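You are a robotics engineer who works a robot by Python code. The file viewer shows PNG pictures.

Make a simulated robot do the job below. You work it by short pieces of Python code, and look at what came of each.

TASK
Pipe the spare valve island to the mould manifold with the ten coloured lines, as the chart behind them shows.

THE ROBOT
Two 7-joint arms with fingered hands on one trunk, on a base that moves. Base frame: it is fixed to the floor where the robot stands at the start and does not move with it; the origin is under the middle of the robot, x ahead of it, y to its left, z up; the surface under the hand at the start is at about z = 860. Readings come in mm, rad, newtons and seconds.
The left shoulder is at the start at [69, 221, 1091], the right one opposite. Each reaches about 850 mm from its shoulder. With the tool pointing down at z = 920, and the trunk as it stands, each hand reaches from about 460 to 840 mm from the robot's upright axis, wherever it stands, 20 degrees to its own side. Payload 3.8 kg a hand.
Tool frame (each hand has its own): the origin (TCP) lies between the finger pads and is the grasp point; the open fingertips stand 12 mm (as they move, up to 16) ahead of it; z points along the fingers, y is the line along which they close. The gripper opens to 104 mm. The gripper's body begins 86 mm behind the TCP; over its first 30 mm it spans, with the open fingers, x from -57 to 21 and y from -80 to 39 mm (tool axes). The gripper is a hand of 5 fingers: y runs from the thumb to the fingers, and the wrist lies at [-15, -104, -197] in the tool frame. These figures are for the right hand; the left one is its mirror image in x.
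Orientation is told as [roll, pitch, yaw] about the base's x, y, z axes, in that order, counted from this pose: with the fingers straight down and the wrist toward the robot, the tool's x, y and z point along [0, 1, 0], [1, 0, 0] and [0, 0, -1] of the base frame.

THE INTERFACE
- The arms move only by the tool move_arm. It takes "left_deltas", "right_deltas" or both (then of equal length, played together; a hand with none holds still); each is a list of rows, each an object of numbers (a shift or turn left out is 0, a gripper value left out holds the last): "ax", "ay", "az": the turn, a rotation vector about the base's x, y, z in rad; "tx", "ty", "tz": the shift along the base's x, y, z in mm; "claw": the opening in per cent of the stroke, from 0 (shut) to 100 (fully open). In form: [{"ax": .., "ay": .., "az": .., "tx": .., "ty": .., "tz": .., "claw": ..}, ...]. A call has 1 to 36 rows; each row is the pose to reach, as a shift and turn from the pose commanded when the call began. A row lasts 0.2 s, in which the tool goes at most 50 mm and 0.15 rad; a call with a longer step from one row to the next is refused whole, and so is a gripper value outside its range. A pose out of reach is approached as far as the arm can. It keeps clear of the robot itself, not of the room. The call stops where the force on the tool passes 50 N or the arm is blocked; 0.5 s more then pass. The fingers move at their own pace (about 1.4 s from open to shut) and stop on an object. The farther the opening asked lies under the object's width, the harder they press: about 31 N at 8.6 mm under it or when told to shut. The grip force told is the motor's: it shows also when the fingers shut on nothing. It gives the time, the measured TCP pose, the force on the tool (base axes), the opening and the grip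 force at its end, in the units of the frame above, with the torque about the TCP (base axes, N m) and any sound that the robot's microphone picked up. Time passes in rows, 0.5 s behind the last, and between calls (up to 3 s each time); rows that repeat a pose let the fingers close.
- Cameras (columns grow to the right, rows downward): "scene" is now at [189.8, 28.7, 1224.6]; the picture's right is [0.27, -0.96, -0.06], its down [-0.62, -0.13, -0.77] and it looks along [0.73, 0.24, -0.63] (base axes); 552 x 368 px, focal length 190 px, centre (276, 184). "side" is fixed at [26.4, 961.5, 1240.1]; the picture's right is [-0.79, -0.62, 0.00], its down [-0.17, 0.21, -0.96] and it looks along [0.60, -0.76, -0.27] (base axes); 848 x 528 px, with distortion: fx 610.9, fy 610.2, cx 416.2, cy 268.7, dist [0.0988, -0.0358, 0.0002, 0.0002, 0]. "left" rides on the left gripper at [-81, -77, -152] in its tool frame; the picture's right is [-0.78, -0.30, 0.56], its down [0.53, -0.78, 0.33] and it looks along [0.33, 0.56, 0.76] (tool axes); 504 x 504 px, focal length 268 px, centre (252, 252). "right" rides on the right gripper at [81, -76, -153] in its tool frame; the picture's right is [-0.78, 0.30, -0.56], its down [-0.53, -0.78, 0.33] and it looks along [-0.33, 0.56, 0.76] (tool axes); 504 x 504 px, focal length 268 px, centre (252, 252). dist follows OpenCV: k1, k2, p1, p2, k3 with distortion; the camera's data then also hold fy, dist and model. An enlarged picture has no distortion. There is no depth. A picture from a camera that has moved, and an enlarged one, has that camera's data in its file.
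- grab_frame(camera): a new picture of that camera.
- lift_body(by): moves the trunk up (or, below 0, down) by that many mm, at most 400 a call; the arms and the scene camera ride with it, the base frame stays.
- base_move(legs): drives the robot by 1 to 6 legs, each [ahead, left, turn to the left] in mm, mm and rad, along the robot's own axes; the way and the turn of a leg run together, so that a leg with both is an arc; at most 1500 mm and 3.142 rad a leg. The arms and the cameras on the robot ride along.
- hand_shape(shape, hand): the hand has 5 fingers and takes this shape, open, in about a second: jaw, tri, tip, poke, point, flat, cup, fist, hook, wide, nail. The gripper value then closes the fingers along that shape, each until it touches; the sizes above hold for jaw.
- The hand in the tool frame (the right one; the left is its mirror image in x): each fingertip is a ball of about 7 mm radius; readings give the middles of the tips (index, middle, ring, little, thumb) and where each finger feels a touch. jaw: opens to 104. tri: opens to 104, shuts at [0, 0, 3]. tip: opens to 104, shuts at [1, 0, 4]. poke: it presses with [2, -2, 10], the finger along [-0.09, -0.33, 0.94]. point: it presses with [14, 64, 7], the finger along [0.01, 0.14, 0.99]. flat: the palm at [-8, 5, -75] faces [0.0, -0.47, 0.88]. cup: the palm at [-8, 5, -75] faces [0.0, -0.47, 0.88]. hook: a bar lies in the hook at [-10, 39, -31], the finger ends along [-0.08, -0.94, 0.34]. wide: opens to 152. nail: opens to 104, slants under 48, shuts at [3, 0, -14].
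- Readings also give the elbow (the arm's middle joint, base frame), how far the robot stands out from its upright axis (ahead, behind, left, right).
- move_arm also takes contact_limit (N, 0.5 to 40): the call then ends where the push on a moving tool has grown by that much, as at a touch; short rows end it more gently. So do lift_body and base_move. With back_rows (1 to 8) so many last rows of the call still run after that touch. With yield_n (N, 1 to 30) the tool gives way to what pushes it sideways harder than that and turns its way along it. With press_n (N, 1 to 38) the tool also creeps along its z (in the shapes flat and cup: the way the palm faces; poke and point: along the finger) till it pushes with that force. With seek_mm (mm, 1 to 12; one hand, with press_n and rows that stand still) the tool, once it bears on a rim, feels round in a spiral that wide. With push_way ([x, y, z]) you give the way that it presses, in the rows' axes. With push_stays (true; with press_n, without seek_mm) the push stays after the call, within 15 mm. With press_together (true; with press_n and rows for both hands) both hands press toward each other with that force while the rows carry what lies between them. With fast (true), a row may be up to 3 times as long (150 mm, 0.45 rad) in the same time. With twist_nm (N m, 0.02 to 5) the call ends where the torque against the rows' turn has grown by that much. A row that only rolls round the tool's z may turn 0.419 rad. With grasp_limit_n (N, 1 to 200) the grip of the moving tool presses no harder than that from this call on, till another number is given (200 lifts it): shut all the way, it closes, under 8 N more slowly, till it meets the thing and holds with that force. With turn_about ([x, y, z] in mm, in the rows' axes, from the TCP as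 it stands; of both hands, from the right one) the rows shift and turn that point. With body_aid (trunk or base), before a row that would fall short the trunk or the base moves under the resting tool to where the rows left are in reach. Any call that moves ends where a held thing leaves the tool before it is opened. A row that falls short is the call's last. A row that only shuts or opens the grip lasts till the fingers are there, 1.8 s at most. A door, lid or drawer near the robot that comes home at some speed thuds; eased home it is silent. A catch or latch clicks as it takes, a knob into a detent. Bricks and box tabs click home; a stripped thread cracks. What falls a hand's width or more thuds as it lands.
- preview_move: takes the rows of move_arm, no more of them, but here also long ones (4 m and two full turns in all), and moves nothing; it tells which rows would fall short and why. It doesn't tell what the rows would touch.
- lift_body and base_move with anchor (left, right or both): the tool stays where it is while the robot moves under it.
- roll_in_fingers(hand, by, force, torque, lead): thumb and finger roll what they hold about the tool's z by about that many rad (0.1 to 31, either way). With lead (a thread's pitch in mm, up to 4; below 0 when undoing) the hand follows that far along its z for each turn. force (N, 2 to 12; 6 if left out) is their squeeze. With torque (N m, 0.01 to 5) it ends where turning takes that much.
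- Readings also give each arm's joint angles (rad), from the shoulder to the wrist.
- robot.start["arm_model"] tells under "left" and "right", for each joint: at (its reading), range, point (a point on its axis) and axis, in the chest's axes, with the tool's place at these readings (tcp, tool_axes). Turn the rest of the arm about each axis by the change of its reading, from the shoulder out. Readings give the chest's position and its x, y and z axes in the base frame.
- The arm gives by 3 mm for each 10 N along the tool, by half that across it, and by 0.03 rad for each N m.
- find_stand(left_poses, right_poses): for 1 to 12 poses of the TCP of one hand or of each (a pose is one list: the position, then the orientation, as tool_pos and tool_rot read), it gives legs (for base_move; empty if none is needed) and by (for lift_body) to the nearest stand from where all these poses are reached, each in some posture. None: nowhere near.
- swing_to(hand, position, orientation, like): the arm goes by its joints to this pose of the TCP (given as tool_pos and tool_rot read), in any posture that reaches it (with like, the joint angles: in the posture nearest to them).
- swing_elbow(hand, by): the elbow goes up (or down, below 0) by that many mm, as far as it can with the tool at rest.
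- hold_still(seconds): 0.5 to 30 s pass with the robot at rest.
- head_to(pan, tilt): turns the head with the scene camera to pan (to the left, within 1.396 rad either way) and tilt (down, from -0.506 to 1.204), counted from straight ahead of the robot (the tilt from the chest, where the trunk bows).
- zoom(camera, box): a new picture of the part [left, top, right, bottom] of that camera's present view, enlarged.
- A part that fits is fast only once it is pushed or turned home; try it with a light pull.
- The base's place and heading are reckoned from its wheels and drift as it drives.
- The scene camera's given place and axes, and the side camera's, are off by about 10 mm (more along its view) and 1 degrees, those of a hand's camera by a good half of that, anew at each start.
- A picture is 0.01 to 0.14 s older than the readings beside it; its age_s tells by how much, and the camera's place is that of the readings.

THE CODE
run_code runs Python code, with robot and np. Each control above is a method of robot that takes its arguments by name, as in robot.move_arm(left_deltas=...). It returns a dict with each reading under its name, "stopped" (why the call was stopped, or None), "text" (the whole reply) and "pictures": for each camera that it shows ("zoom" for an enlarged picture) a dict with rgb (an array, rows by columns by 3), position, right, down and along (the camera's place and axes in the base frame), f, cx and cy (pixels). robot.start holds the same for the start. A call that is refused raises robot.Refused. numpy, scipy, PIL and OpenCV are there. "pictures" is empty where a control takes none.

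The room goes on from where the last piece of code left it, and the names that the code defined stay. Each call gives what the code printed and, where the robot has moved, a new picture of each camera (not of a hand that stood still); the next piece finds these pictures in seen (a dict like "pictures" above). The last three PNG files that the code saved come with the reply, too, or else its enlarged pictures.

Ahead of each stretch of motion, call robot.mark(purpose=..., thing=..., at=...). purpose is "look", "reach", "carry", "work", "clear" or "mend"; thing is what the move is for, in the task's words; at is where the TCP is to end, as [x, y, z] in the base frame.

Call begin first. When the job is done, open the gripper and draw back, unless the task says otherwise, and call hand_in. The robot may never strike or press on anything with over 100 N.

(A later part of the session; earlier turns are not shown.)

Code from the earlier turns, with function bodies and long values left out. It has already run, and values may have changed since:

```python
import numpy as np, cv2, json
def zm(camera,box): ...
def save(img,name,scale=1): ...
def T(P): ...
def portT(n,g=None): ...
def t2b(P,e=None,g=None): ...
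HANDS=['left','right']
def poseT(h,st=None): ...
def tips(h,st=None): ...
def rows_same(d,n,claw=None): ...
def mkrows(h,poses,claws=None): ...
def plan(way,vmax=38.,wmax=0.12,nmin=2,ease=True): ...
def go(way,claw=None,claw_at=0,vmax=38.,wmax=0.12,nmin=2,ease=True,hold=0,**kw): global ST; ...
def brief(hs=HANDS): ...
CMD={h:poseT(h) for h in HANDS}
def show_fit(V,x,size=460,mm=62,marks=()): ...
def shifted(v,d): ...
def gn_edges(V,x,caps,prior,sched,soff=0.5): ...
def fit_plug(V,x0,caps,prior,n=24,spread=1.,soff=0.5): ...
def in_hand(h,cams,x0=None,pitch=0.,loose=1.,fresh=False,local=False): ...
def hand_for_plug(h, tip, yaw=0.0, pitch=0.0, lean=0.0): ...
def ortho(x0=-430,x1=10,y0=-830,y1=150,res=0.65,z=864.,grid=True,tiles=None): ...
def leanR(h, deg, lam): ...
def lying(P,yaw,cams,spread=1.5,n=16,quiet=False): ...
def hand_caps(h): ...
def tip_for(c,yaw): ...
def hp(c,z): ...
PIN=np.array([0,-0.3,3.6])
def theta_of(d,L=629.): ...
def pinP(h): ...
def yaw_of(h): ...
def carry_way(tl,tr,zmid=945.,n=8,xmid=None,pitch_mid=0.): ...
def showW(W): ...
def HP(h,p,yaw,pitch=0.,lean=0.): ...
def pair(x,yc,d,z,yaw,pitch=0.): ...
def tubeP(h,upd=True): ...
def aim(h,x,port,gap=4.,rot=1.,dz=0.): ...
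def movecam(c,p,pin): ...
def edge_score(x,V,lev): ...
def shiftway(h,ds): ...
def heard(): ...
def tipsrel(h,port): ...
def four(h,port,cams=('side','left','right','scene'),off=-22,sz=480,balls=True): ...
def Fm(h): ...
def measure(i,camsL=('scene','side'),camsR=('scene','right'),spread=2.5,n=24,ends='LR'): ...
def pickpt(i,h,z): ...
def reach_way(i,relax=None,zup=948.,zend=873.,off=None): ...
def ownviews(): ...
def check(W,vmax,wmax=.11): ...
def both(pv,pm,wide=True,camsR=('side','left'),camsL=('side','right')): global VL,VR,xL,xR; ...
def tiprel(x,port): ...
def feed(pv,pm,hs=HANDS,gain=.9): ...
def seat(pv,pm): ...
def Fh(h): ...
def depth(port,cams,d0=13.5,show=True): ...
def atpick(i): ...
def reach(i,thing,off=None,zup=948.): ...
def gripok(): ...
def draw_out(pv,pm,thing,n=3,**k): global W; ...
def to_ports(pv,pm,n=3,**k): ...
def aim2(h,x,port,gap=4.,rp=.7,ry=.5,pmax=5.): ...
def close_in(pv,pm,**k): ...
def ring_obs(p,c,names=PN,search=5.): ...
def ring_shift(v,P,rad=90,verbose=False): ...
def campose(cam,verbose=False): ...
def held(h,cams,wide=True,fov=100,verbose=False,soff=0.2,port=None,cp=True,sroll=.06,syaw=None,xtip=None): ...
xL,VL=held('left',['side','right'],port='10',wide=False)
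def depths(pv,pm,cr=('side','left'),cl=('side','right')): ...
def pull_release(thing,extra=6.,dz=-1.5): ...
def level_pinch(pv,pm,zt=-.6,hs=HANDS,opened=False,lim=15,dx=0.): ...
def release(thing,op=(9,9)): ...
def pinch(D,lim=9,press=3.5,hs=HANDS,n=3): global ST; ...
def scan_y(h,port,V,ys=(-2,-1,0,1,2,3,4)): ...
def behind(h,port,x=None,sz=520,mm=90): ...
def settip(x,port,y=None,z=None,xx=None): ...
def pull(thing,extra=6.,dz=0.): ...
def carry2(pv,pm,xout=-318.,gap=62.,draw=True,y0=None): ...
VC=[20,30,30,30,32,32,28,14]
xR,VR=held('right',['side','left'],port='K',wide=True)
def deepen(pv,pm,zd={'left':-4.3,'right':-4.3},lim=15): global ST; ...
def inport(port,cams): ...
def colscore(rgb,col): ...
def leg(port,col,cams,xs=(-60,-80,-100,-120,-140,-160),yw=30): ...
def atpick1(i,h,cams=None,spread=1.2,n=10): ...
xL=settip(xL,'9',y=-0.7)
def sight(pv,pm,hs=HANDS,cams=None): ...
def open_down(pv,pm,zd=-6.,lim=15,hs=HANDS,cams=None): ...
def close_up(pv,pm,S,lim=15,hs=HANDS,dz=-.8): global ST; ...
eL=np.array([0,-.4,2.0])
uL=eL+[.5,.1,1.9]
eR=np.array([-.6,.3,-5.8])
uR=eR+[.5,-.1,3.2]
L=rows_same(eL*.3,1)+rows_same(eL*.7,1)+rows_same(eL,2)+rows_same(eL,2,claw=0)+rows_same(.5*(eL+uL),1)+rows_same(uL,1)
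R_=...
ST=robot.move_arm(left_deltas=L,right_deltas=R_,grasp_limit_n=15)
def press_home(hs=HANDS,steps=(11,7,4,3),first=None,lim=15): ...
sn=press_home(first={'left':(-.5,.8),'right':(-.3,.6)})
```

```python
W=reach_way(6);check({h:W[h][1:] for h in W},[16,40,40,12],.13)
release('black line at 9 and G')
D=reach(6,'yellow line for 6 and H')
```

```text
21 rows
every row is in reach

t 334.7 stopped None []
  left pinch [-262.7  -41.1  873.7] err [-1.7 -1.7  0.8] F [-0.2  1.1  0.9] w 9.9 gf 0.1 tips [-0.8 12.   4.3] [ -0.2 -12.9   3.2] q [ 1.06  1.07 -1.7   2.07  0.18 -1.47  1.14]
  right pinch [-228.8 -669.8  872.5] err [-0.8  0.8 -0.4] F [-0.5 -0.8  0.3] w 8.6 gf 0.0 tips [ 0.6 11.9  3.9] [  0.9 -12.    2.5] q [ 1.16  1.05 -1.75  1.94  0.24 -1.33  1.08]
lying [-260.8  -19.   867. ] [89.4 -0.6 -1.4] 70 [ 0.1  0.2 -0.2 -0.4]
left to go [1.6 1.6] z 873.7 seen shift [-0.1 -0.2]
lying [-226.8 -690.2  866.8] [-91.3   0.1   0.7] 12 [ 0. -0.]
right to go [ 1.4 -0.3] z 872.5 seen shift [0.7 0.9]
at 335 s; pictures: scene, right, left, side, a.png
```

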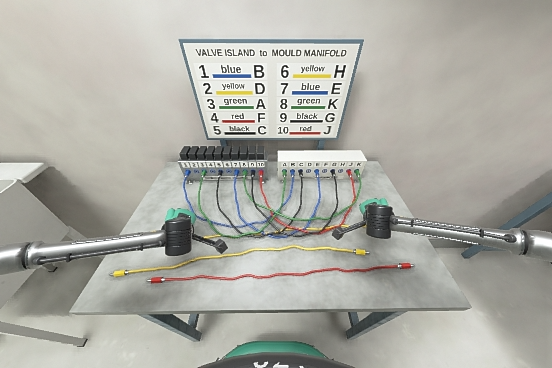

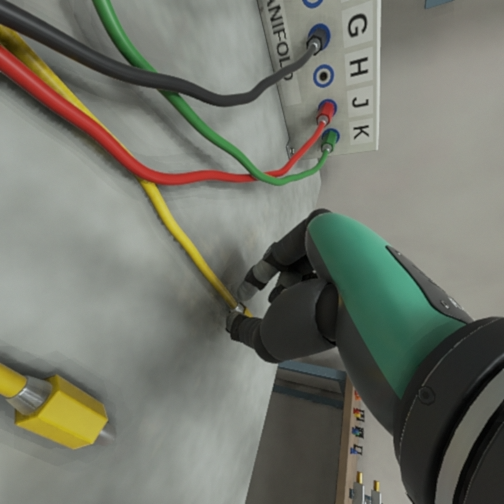

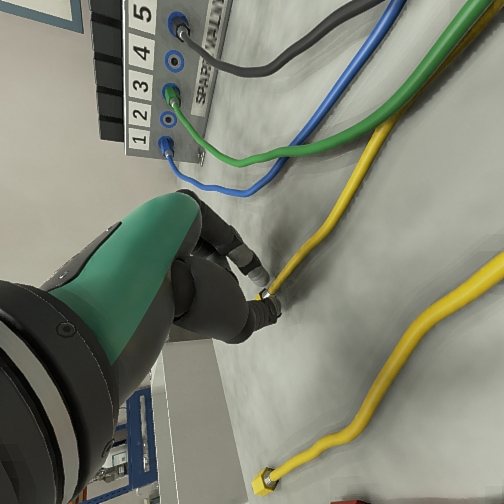

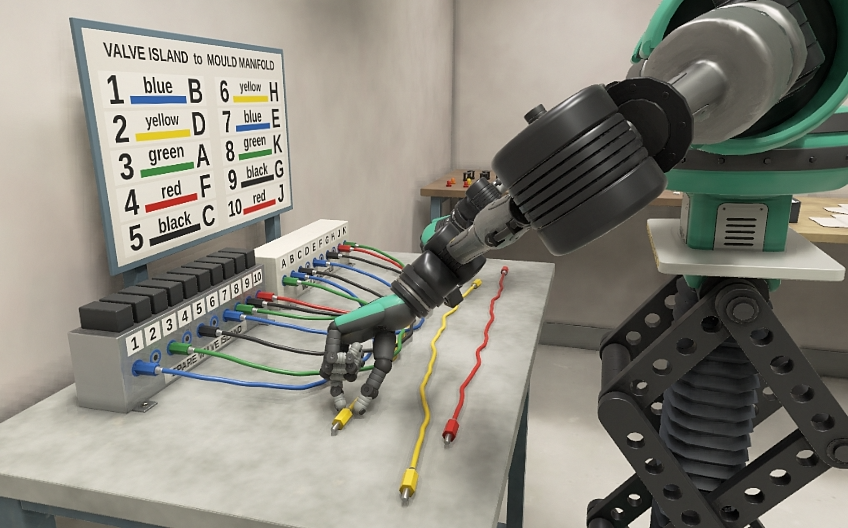

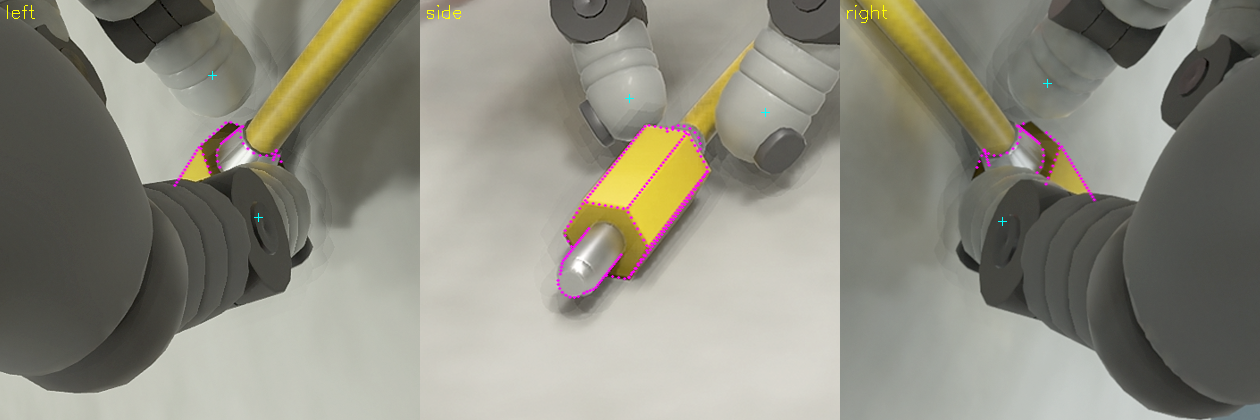

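```python
pinch(D,press=4.)
if gripok():
    W=carry2('6','H',xout=-314.)
    a,b=pinP('left'),pinP('right')
    W['left'][0]=HP('left',[a[0]-11,a[1]-4,912],yaw_of('left')-1);W['right'][0]=HP('right',[b[0]-26,b[1]+4,912],yaw_of('right')+1)
    pl=plan({h:W[h][:3] for h in W},VC[:3],.11,2,True);r=robot.preview_move(**{h+'_deltas':mkrows(h,pl[h]) for h in pl});print(r['text'][:200])
    if 'every row is in reach' in r['text']:
        robot.mark(purpose='carry',thing='yellow line to ports 6 and H',at=t2b(W['left'][-1][0]).tolist())
        go({h:W[h][:3] for h in W},vmax=[14]+VC[1:3],wmax=.11);brief()
        save(zm('scene',[130,140,410,327])['rgb'],'a.png',2)
```

```text
t 336.9 stopped None ['left_mean force: [0.59, 0.19, 4.59]', 'left_touch: [[-2.2, 7.4, 8.9], -, -, -, [-0.3, -2.8, 7.0]]', 'right_mean force: [0.44, 0.28, 4.25]', 'right_touch: [[1.8, 8.2, 8.6], -, -, -, [1.4, -2.8, 5.8]]']
  left pinch [-260.5  -39.7  870.4] err [0. 0. 0.] F [2.2 0.  4.7] w 0.1 gf 8.7 tips [-1.1  9.3  4.6] [-0.1 -9.1  4. ] q [ 1.06  1.06 -1.7   2.06  0.18 -1.46  1.14]
  right pinch [-225.4 -670.6  870.2] err [0. 0. 0.] F [ 0.6 -0.4  5.3] w 0.2 gf 9.2 tips [0.7 9.1 4.8] [ 0.1 -9.6  2.7] q [ 1.15  1.04 -1.75  1.92  0.23 -1.32  1.08]
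every row is in reach
left fingertips at the last pose, as now bent (base frame): [[477.0, 429.0, 960.0], [470.0, 400.0, 1015.0], [465.0, 409.0, 1031.0], [464.0, 415.0, 1041.0], [460.0, 426.0, 962.0]]
t 339.0 stopped None ['left_touch: [[0.0, 4.0, 6.0], -, -, -, [-0.4, -3.1, 5.4]]', 'right_touch: [[1.3, 4.0, 6.0], -, -, -, [0.6, -3.5, 6.7]]']
  left pinch [-313.8  -68.7  963.5] err [ 0.3  0.5 -1.5] F [-1.5 -0.7 -1.3] w 0.1 gf 3.9 tips [-1.1  9.3  4.6] [-0.4 -7.8  3.1] q [ 1.12  1.29 -1.65  2.48  0.19 -1.52  0.94]
  right pinch [-315.2 -665.7  961.5] err [-1.2 -2.4 -3.4] F [ 0.2  0.1 -0.4] w 0.2 gf 4.3 tips [0.7 9.1 4.8] [ 0.4 -9.3  4.6] q [ 1.19  1.46 -1.71  2.46  0.21 -1.29  0.87]
at 339 s; pictures: scene, right, left, side, a.png
```

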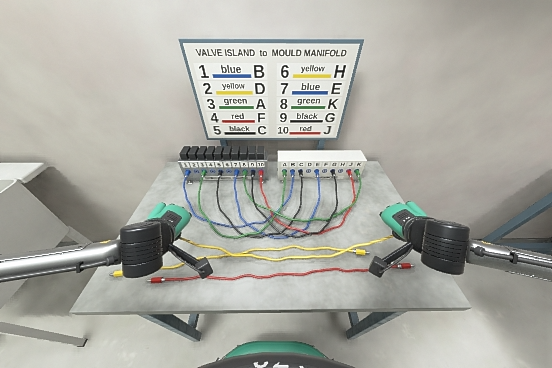

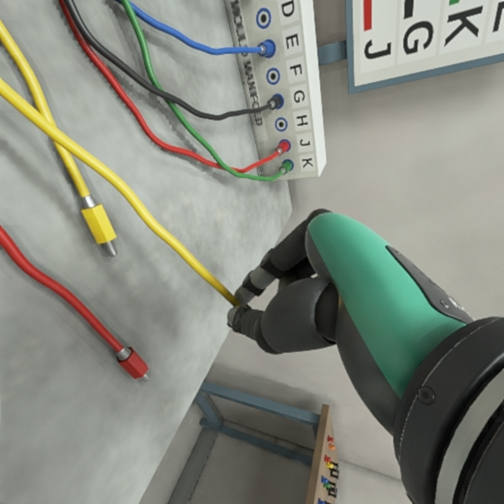

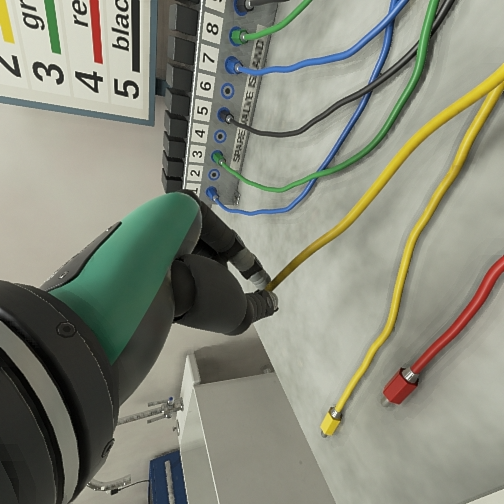

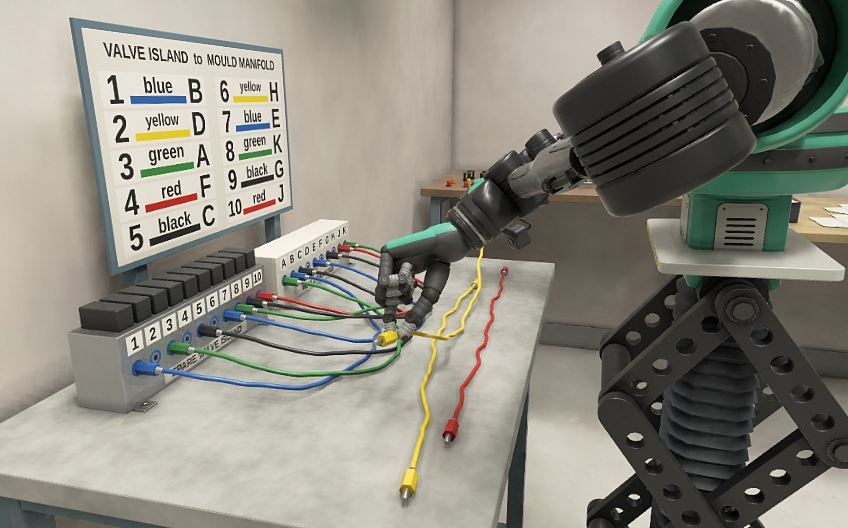

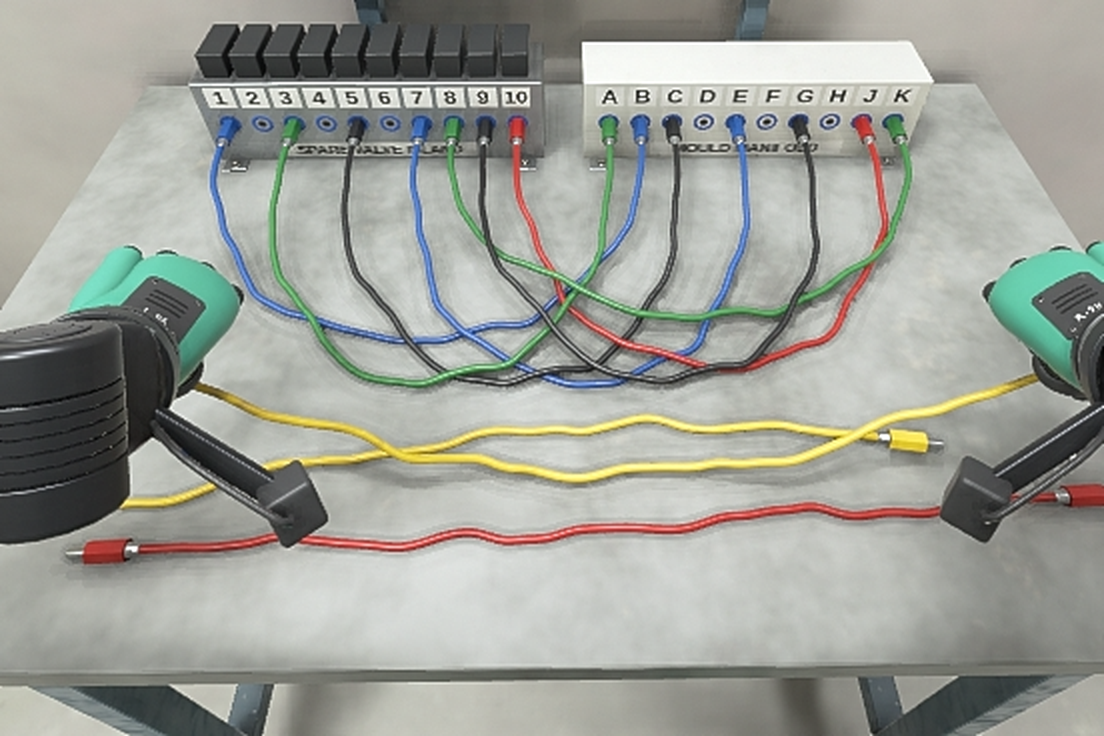

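```python
to_ports('6','H')
```

```text
t 343.5 stopped None ['left_touch: [[-1.2, 3.6, 7.0], -, -, -, [-0.5, -3.1, 7.0]]', 'right_touch: [[1.6, 1.5, 8.7], -, -, -, [1.0, -4.3, 6.9]]']
  left pinch [ -62.  -157.5  910.6] err [-0.1  2.3 -2.1] F [-0.1 -0.3  0.4] w 0.1 gf 4.2 tips [-1.1  9.3  4.6] [ 0.1 -8.4  4.2] q [ 1.29  0.81 -1.64  1.27  2.11 -0.52 -1.73]
  right pinch [ -62.9 -603.3  910.6] err [-0.9 -0.1 -2.1] F [ 0.1 -0.2 -0.4] w 0.2 gf 3.9 tips [0.7 6.9 4.4] [  0.5 -10.    4.1] q [ 1.26  0.85 -1.59  1.13  2.31 -0.67 -2.02]
left tip [-13.3   5.5   0. ] ypr [5.6 4.9 0.6] tube [-60.9   2.3  -3. ] ->c [20.8 -1.5 -1. ] hand y/p [-0.1 -1.2] [57, 57, 57, 53, 36] off [ 0.1 -0.1 -0.   0. ] [('side', (5, [0.0, -0.2])), ('right', (4, [0.1, -0.1]))]
right tip [-14.5  -1.5  -2.4] ypr [0.1 3.2 0.5] tube [-60.9  -1.5  -4.6] ->c [19.5 -0.1 -0.3] hand y/p [ 0.2 -1.4] [56, 52, 48, 44, 43] off [ 0.  -0.1  0.1  0. ] [('side', (7, [0.1, -0.1])), ('left', (5, [-0.1, 0.0]))]
at 344 s; pictures: scene, right, left, side, a.png
```

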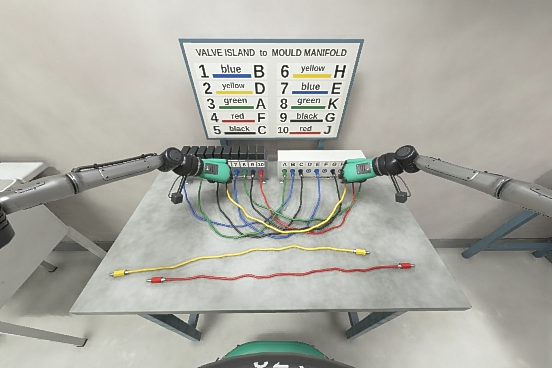

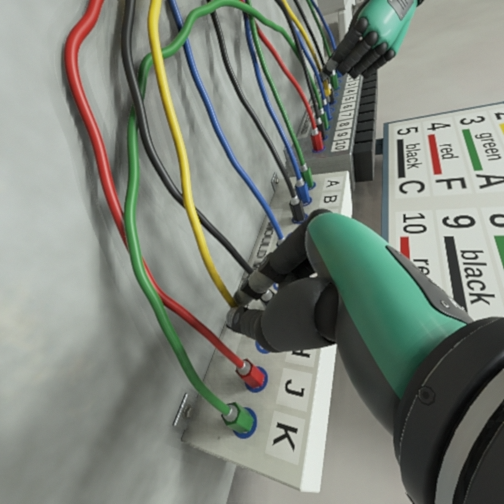

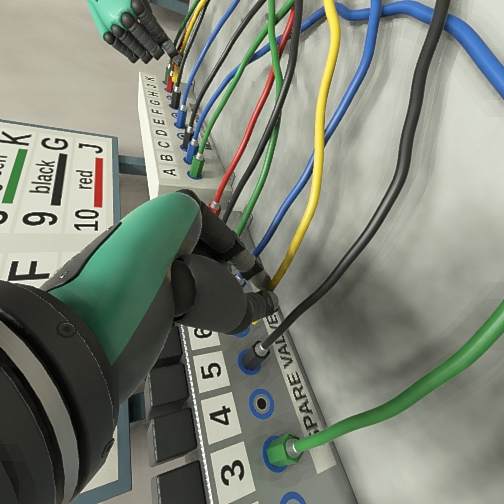

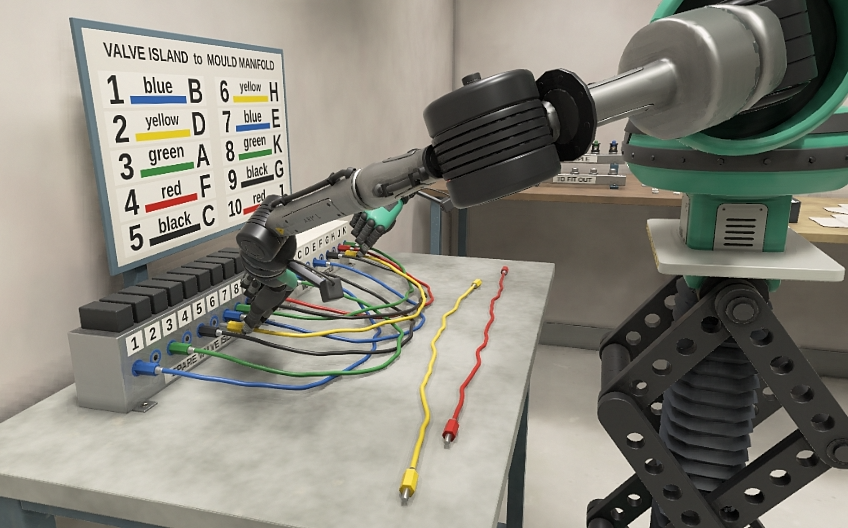

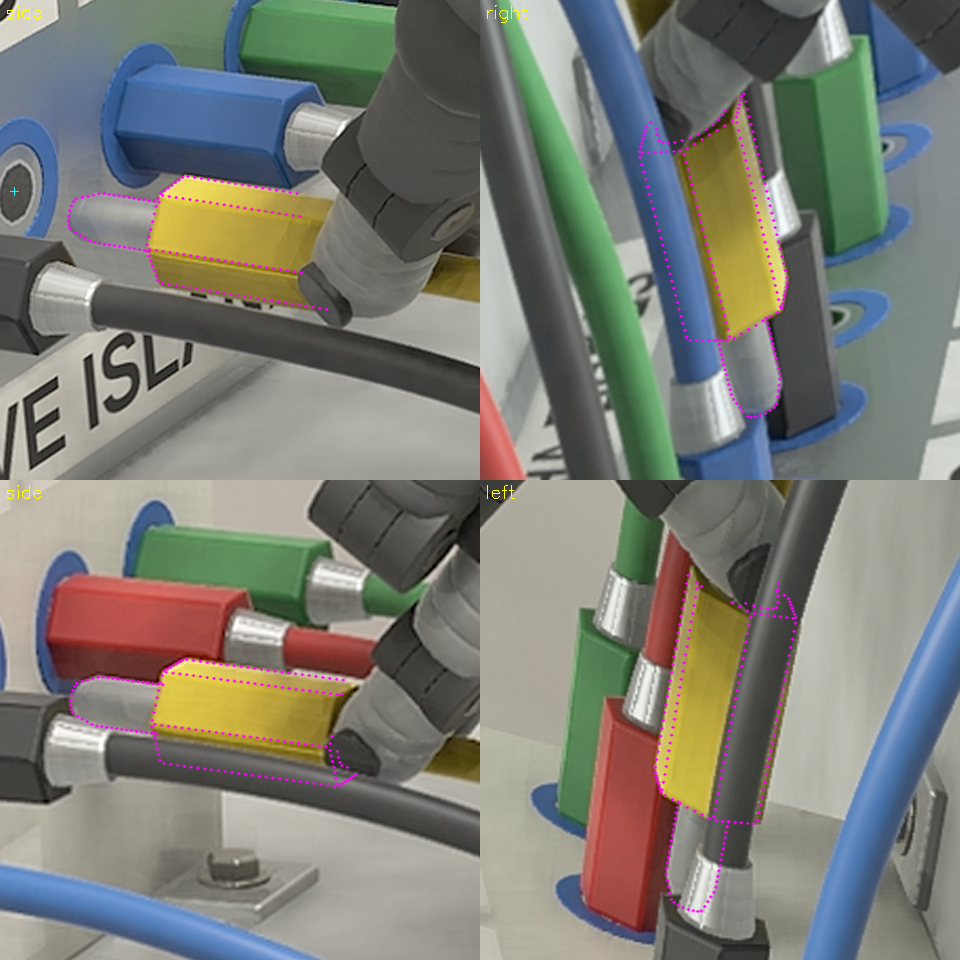

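```python
save(np.hstack([behind('left','6'),behind('right','H')]),'b.png')
x2,V2=held('right',['side','left'],port='H',wide=False,syaw=.06)
save(show_fit(V2,x2,mm=66,marks=[portT('H')],size=480),'a.png')
```

```text
right tip [-14.   -3.7  -2.9] ypr [-2.4  2.7  0.8] tube [-60.9  -1.5  -4.6] ->c [20.  -0.3 -0.4] hand y/p [ 0.2 -1.4] [67, 67, 66, 55, 52] off [-0.  -0.1  0.1 -0. ] [('side', (7, [0.1, -0.1])), ('left', (5, [-0.1, 0.0]))]
at 344 s; pictures: b.png, a.png
```

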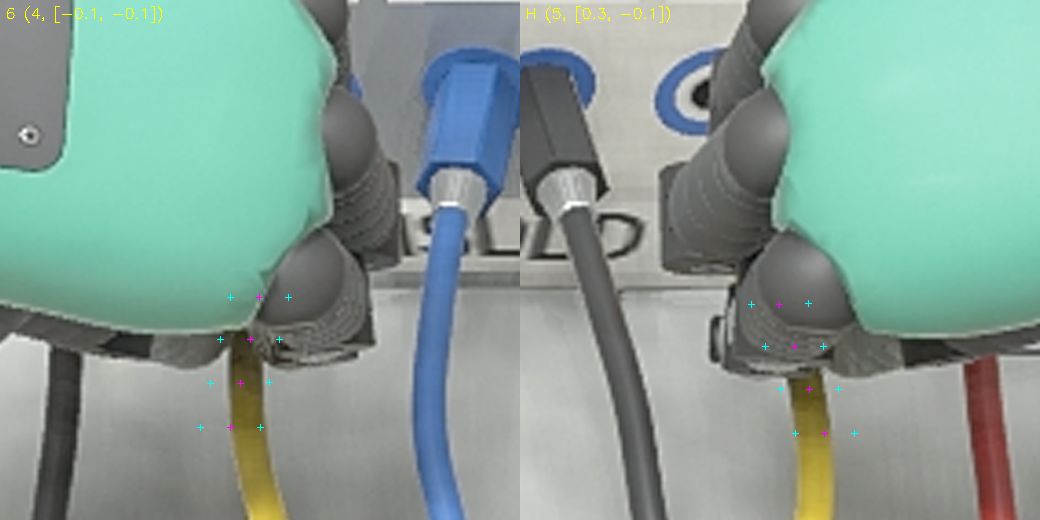

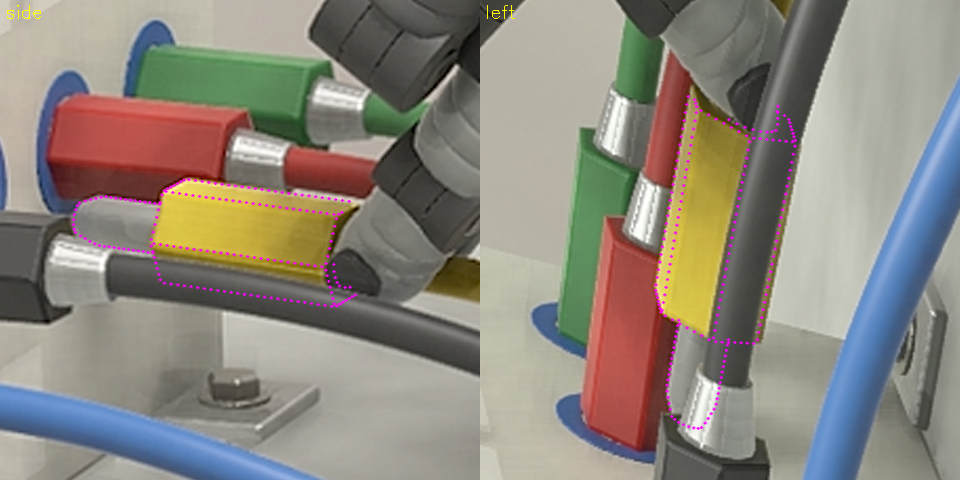

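```python
xR=x2.copy();xR[3]=np.radians(-2.6)
def both2(pv,pm,wide=False,camsR=('side','left'),camsL=('side','right')):
    global xL,VL,xR,VR
    xL,VL=held('left',list(camsL),port=pv,wide=wide)
    xR,VR=held('right',list(camsR),port=pm,wide=wide,syaw=.05)
    a=show_fit(VL,xL,mm=66,marks=[portT(pv)],size=480);b=show_fit(VR,xR,mm=66,marks=[portT(pm)],size=480)
    w=max(a.shape[1],b.shape[1]);save(np.vstack([np.pad(q,((0,0),(0,w-q.shape[1]),(0,0))) for q in(a,b)]),'a.png')
    save(np.hstack([behind('left',pv),behind('right',pm)]),'b.png')
go({'left':[aim2('left',xL,'6',ry=.7)],'right':[aim2('right',xR,'H',ry=.7)]},vmax=6,nmin=3);brief();both2('6','H')
```

```text
t 344.6 stopped None ['left_touch: [[-0.7, 3.9, 6.5], -, -, -, [0.9, -3.7, 7.1]]', 'right_touch: [[1.6, 3.1, 8.2], -, -, -, [1.0, -3.7, 6.2]]']
  left pinch [ -53.1 -161.   912.6] err [-0.4  1.6 -2.5] F [ 0.8 -0.4  0.3] w 0.1 gf 4.0 tips [-1.1  9.3  4.6] [ 0.1 -8.4  4.2] q [ 1.28  0.73 -1.58  1.12  2.18 -0.7  -1.84]
  right pinch [ -53.  -599.8  914.5] err [-1.   0.8 -2.4] F [-0.5  0.6  0.1] w 0.2 gf 3.6 tips [0.7 6.9 4.4] [  0.5 -10.    4.1] q [ 1.28  0.78 -1.58  1.01  2.32 -0.78 -2.04]
left tip [-5.1 -0.3 -0. ] ypr [1.6 2.4 1.3] tube [-51.5  -1.6  -2.8] ->c [19.5 -0.   0.8] hand y/p [-4.2 -4.9] [44, 42, 16, 15, 7] off [0.  0.  0.1 0. ] [('side', (6, [0.0, -0.2])), ('right', (6, [0.1, -0.0]))]
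right tip [-5.   0.3  0.1] ypr [-2.1  0.7  0.4] tube [-51.9   2.1   0.9] ->c [19.9 -0.2 -1.5] hand y/p [ 2.  -3.4] [44, 44, 44, 37, 29] off [ 0. -0.  0.  0.] [('side', (7, [0.0, -0.0])), ('left', (4, [-0.1, 0.0]))]
at 345 s; pictures: scene, right, left, side, a.png, b.png
```

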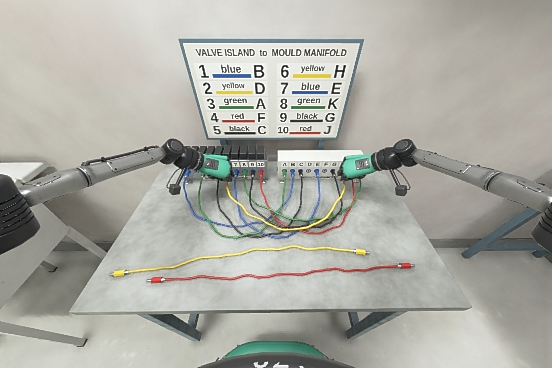

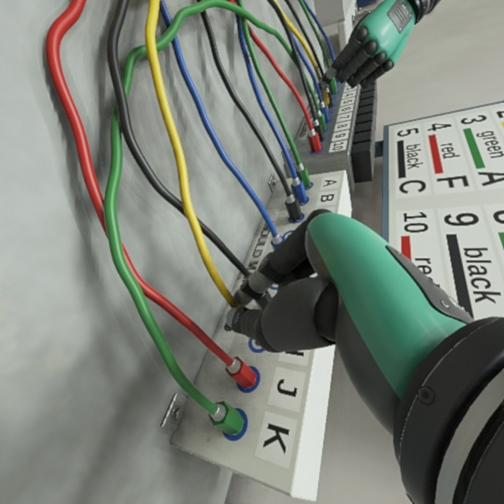

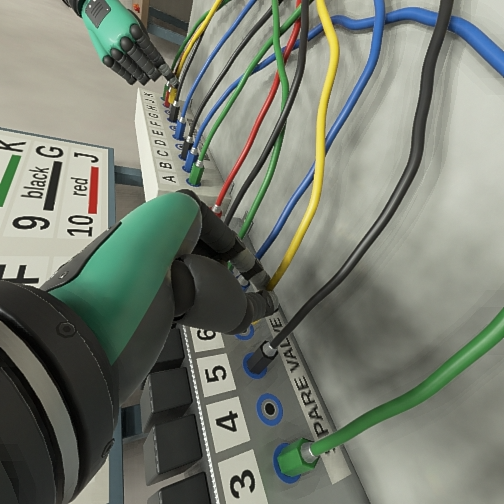

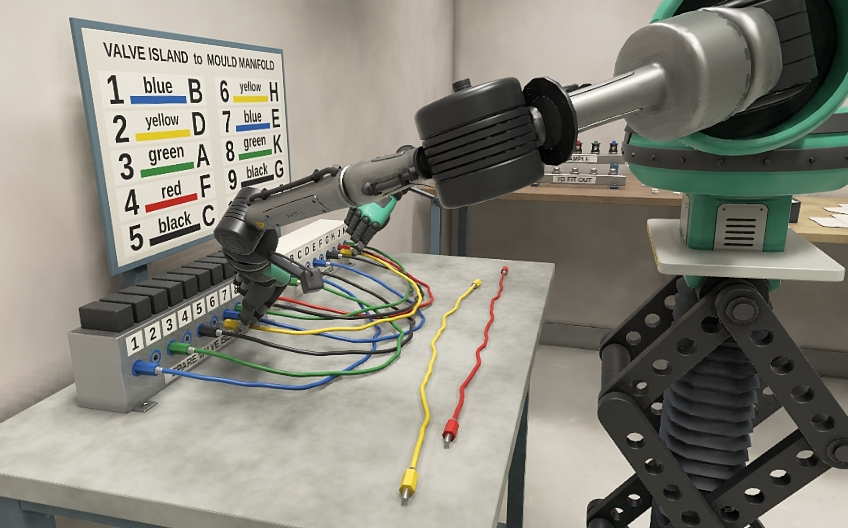

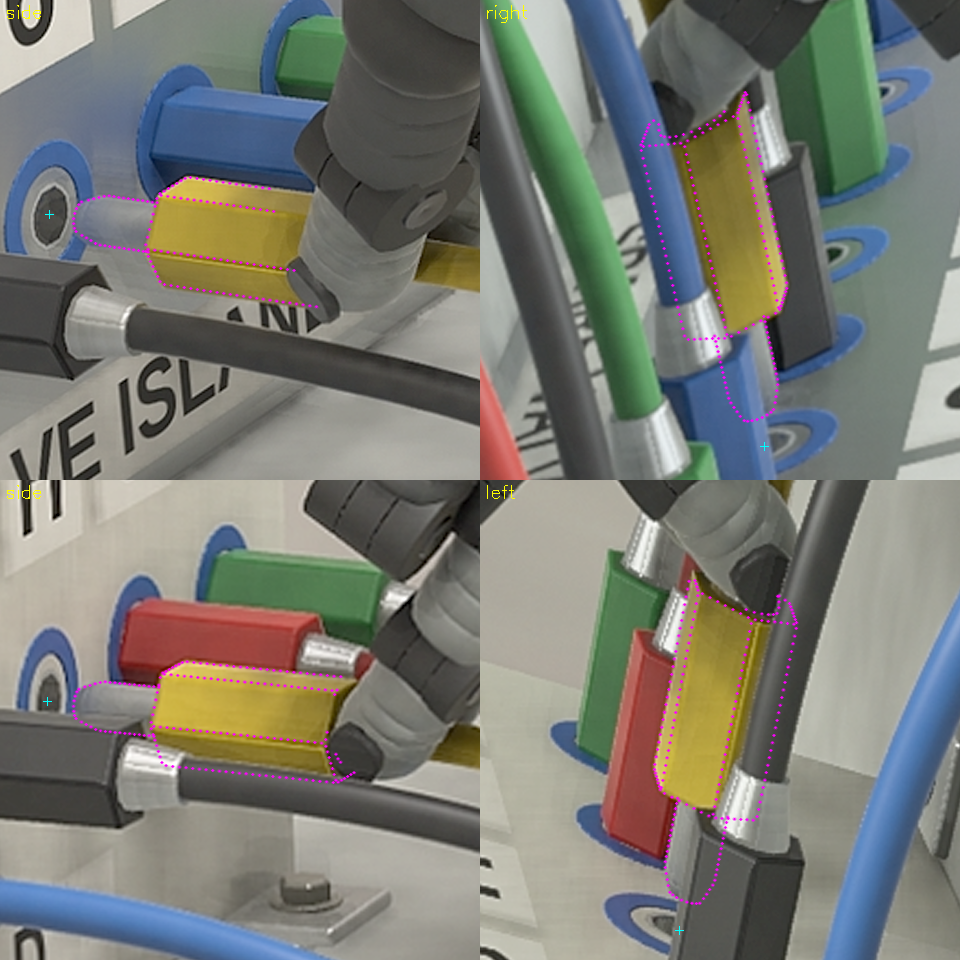

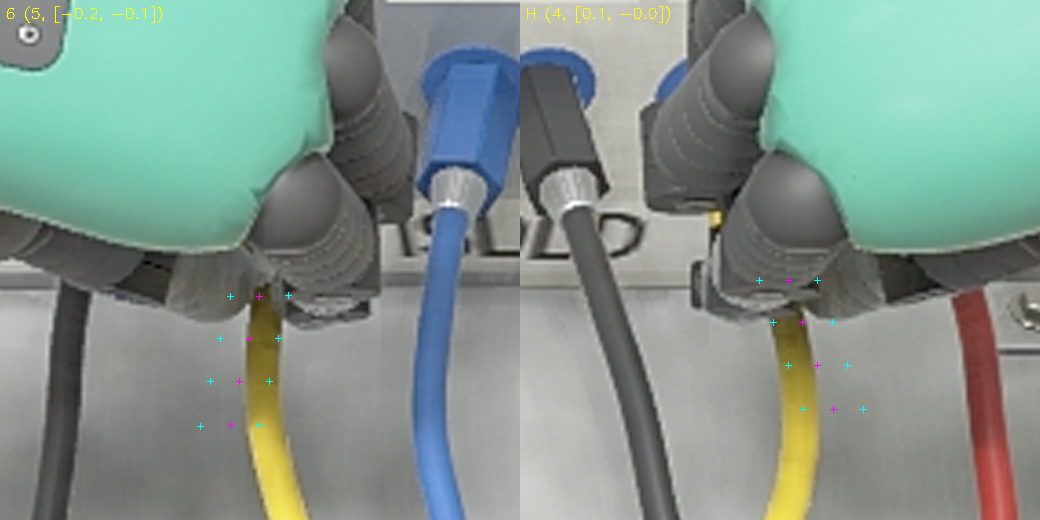

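```python
xR=settip(xR,'H',y=-0.1);xL=settip(xL,'6',y=-0.1)
robot.mark(purpose='work',thing='yellow line into ports 6 and H',at=t2b(CMD['left'][0]+[18,0,0]).tolist())
feed('6','H');seat('6','H')
```

```text
t 346.5 stopped stopped in row 7 (left hand): the force on the tool changed by as much as was asked; the commanded pose now lies on the row's line, as far along as the tool got ['left_touch: [[-2.1, 4.0, 7.3], -, -, -, [-0.9, -3.5, 7.2]]', 'right_touch: [[1.4, 3.2, 7.1], -, -, -, [-0.6, -3.8, 7.4]]', "stopped in row 7 (left hand): the force on the tool changed by as much as was asked; the commanded pose now lies on the row's line, as far along as the tool got"]
  left pinch [ -43.1 -161.9  911.5] err [0. 0. 0.] F [-1.  -0.6 -0.5] w 0.1 gf 5.0 tips [-1.9  9.3  5.5] [ 0.1 -8.4  4.2] q [ 1.28  0.69 -1.56  1.04  2.18 -0.72 -1.86]
  right pinch [ -41.8 -600.5  914.8] err [0. 0. 0.] F [-1.4  1.2  0.3] w 0.2 gf 5.1 tips [1.  7.6 4.9] [-0.6 -8.4  4.1] q [ 1.27  0.74 -1.56  0.93  2.32 -0.81 -2.06]
left depth by travel 4.9 [10.  -0.9 -1.1]
right depth by travel 6.1 [11.2 -0.7  0.3]
left pads [[-45.1, -11.7, -1.0], [-42.7, 5.9, 1.2]]
right pads [[-43.5, 9.8, 3.1], [-42.0, -6.2, 4.6]]
at 346 s; pictures: scene, right, left, side, a.png
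```

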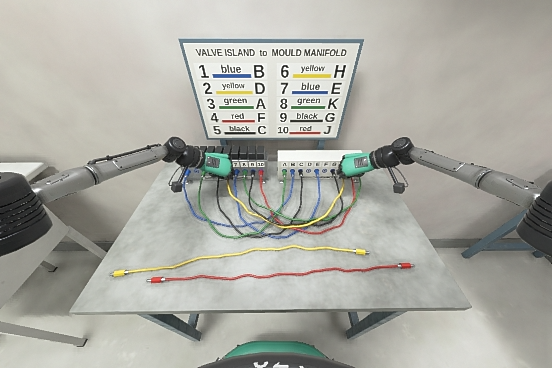

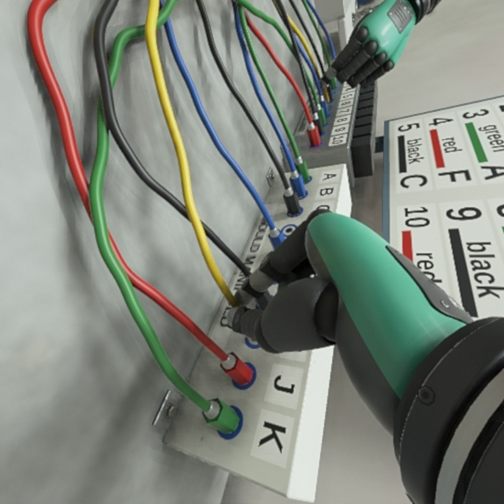

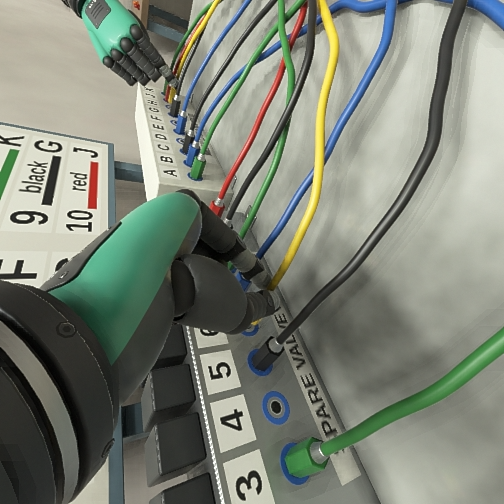

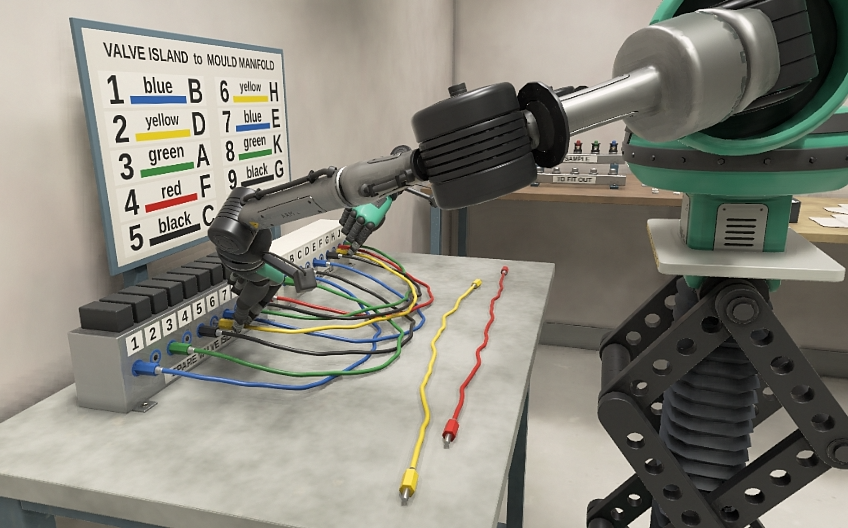

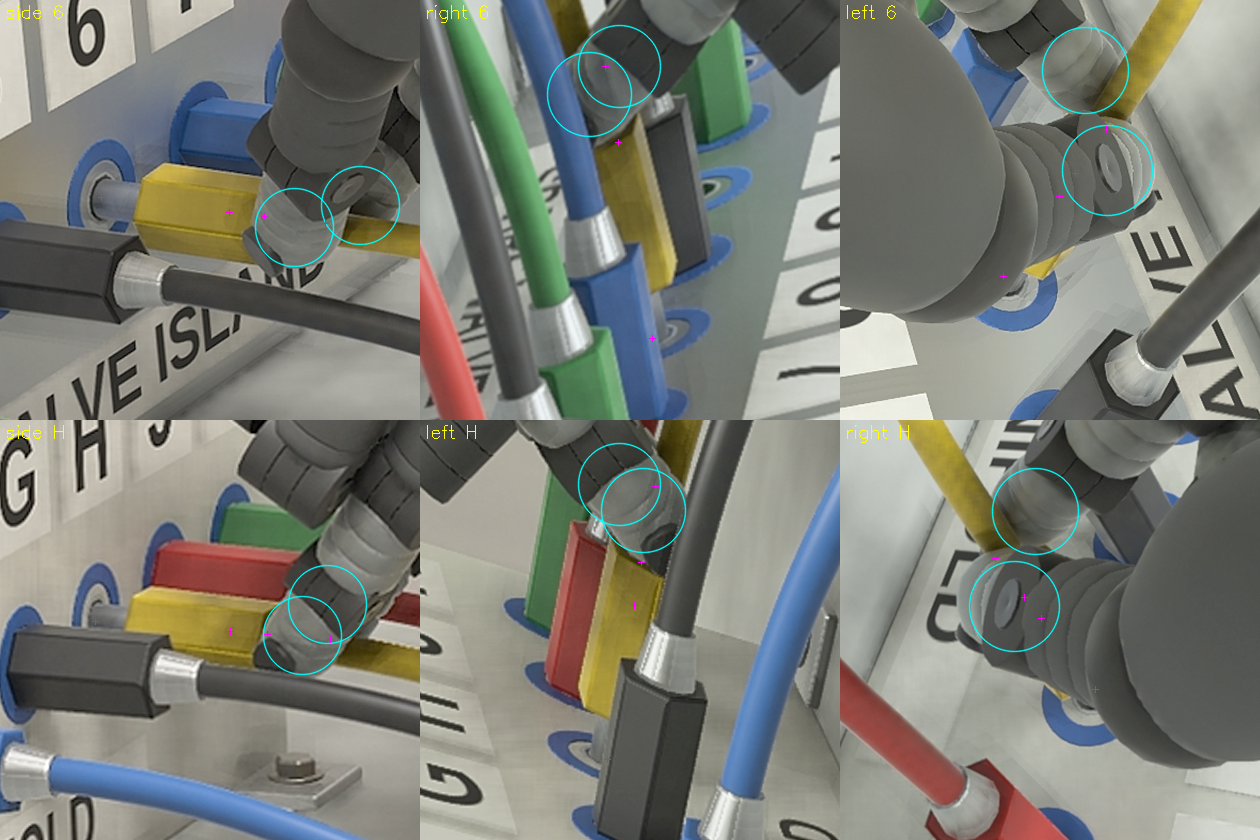

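```python
S=sight('6','H')
```

```text
6 tip [ 4. -0.  0.] ypr [3.  3.8 0.7] 36
left tube at pads [-43.9  -2.5  -3.5] pads [-43.9  -2.9  -0.7]
H tip [ 5.5 -0.   0.1] ypr [-0.3  2.2 -1.5] 7
right tube at pads [-41.    0.3  -2. ] pads [-41.    2.1   2.8]
at 346 s; pictures: a.png
```

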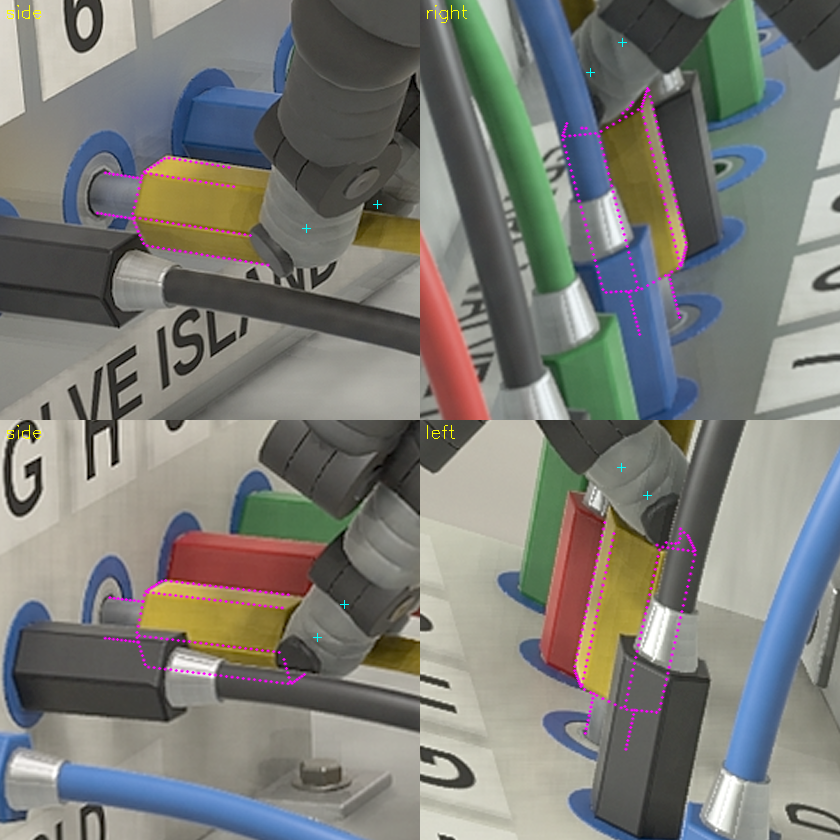

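```python
p0={h:poseT(h)[0] for h in HANDS}
go({**shiftway('left',[(.6,2.3,2.9),(5.5,2.5,2.9)]),**shiftway('right',[(.2,-1.,1.2),(3,-1.1,1.2)])},vmax=[2.5,2],ease=False,contact_limit=4.)
print(ST['stopped'],[(np.round(poseT(h)[0]-p0[h],1),np.round(Fh(h),1)) for h in HANDS])
S=sight('6','H')
```

```text
stopped in row 4 (right hand): the force on the tool changed by as much as was asked; the commanded pose now lies on the row's line, as far along as the tool got [(array([3.3, 2.4, 4.5]), array([-3.6, -0.3, -0.9])), (array([-1.4, -1.9, -0.7]), array([-3.8,  1.3, -0.3]))]
6 tip [ 7.3 -0.1  0.3] ypr [1.3 0.4 1.9] 25
left tube at pads [-39.5  -1.1  -0.3] pads [-39.5   0.5   3.8]
H tip [ 5.1 -0.1  0.2] ypr [-0.5  0.5  0.5] 38
right tube at pads [-44.6   0.3  -0.5] pads [-44.6  -1.3   3.1]
at 348 s; pictures: scene, left, side, a.png
```

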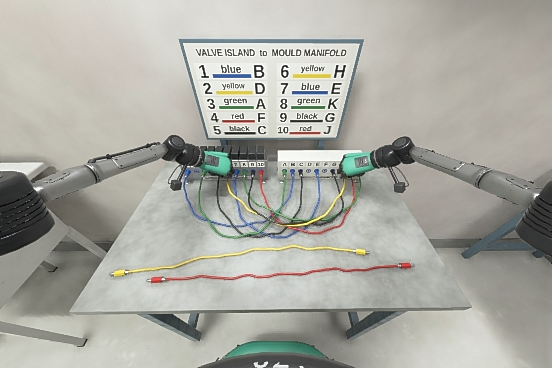

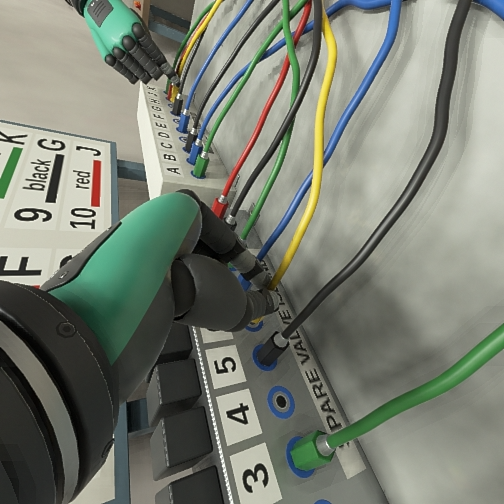

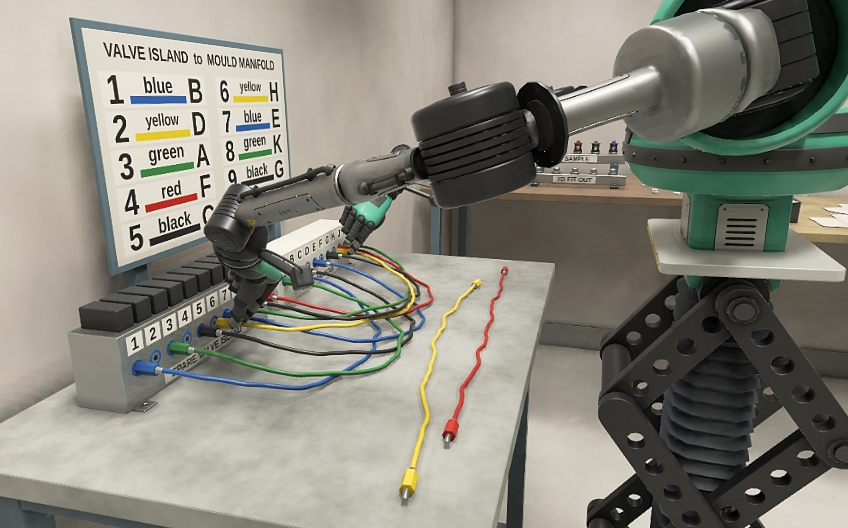

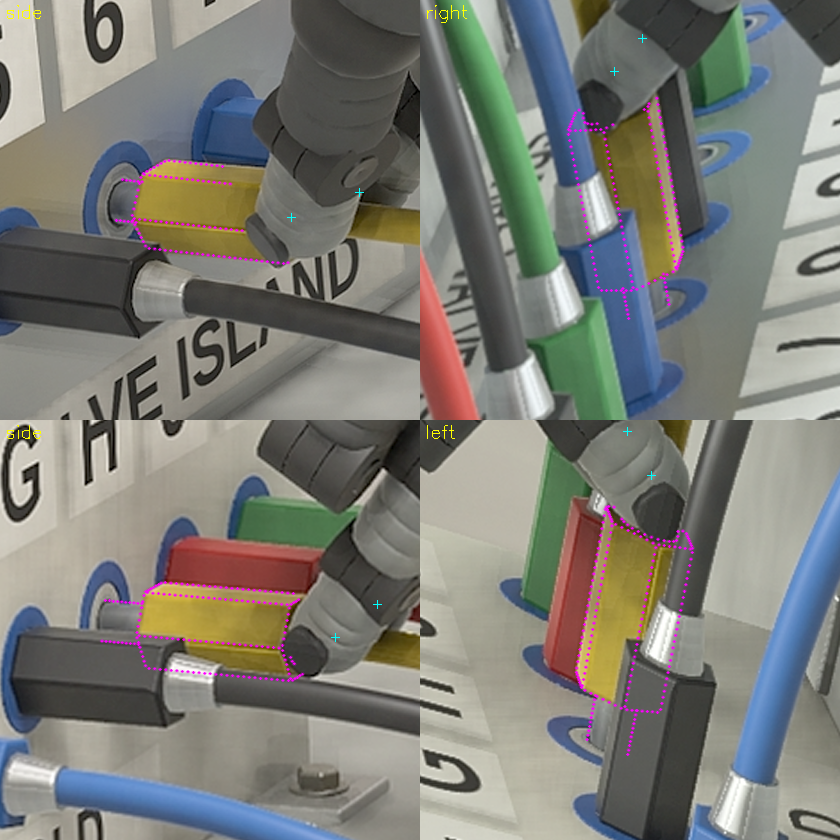

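```python
p0=poseT('right')[0]
go(shiftway('right',[(5,.3,0)]),vmax=2.5,ease=False,grasp_limit_n=15)
print(np.round(poseT('right')[0]-p0,1),np.round(Fh('right'),1),heard(),ST['right_gripper_force'],ST['right_touch'])
S=sight('6','H')
```

```text
[3.3 1.4 2.2] [-5.7 -0.  -0.1] [] 5.1 [[2.2, 2.3, 7.0], None, None, None, [1.0, -5.4, 7.1]]
6 tip [ 7.4 -0.   0.3] ypr [1.2 0.4 1.8] 28
left tube at pads [-39.5  -1.   -0.3] pads [-39.5   1.    4.1]
H tip [ 8.2 -0.1  0.2] ypr [-0.5 -0.4  1.3] 31
right tube at pads [-41.    0.3   0.2] pads [-41.   -1.8   4. ]
at 349 s; pictures: scene, right, side, a.png
```

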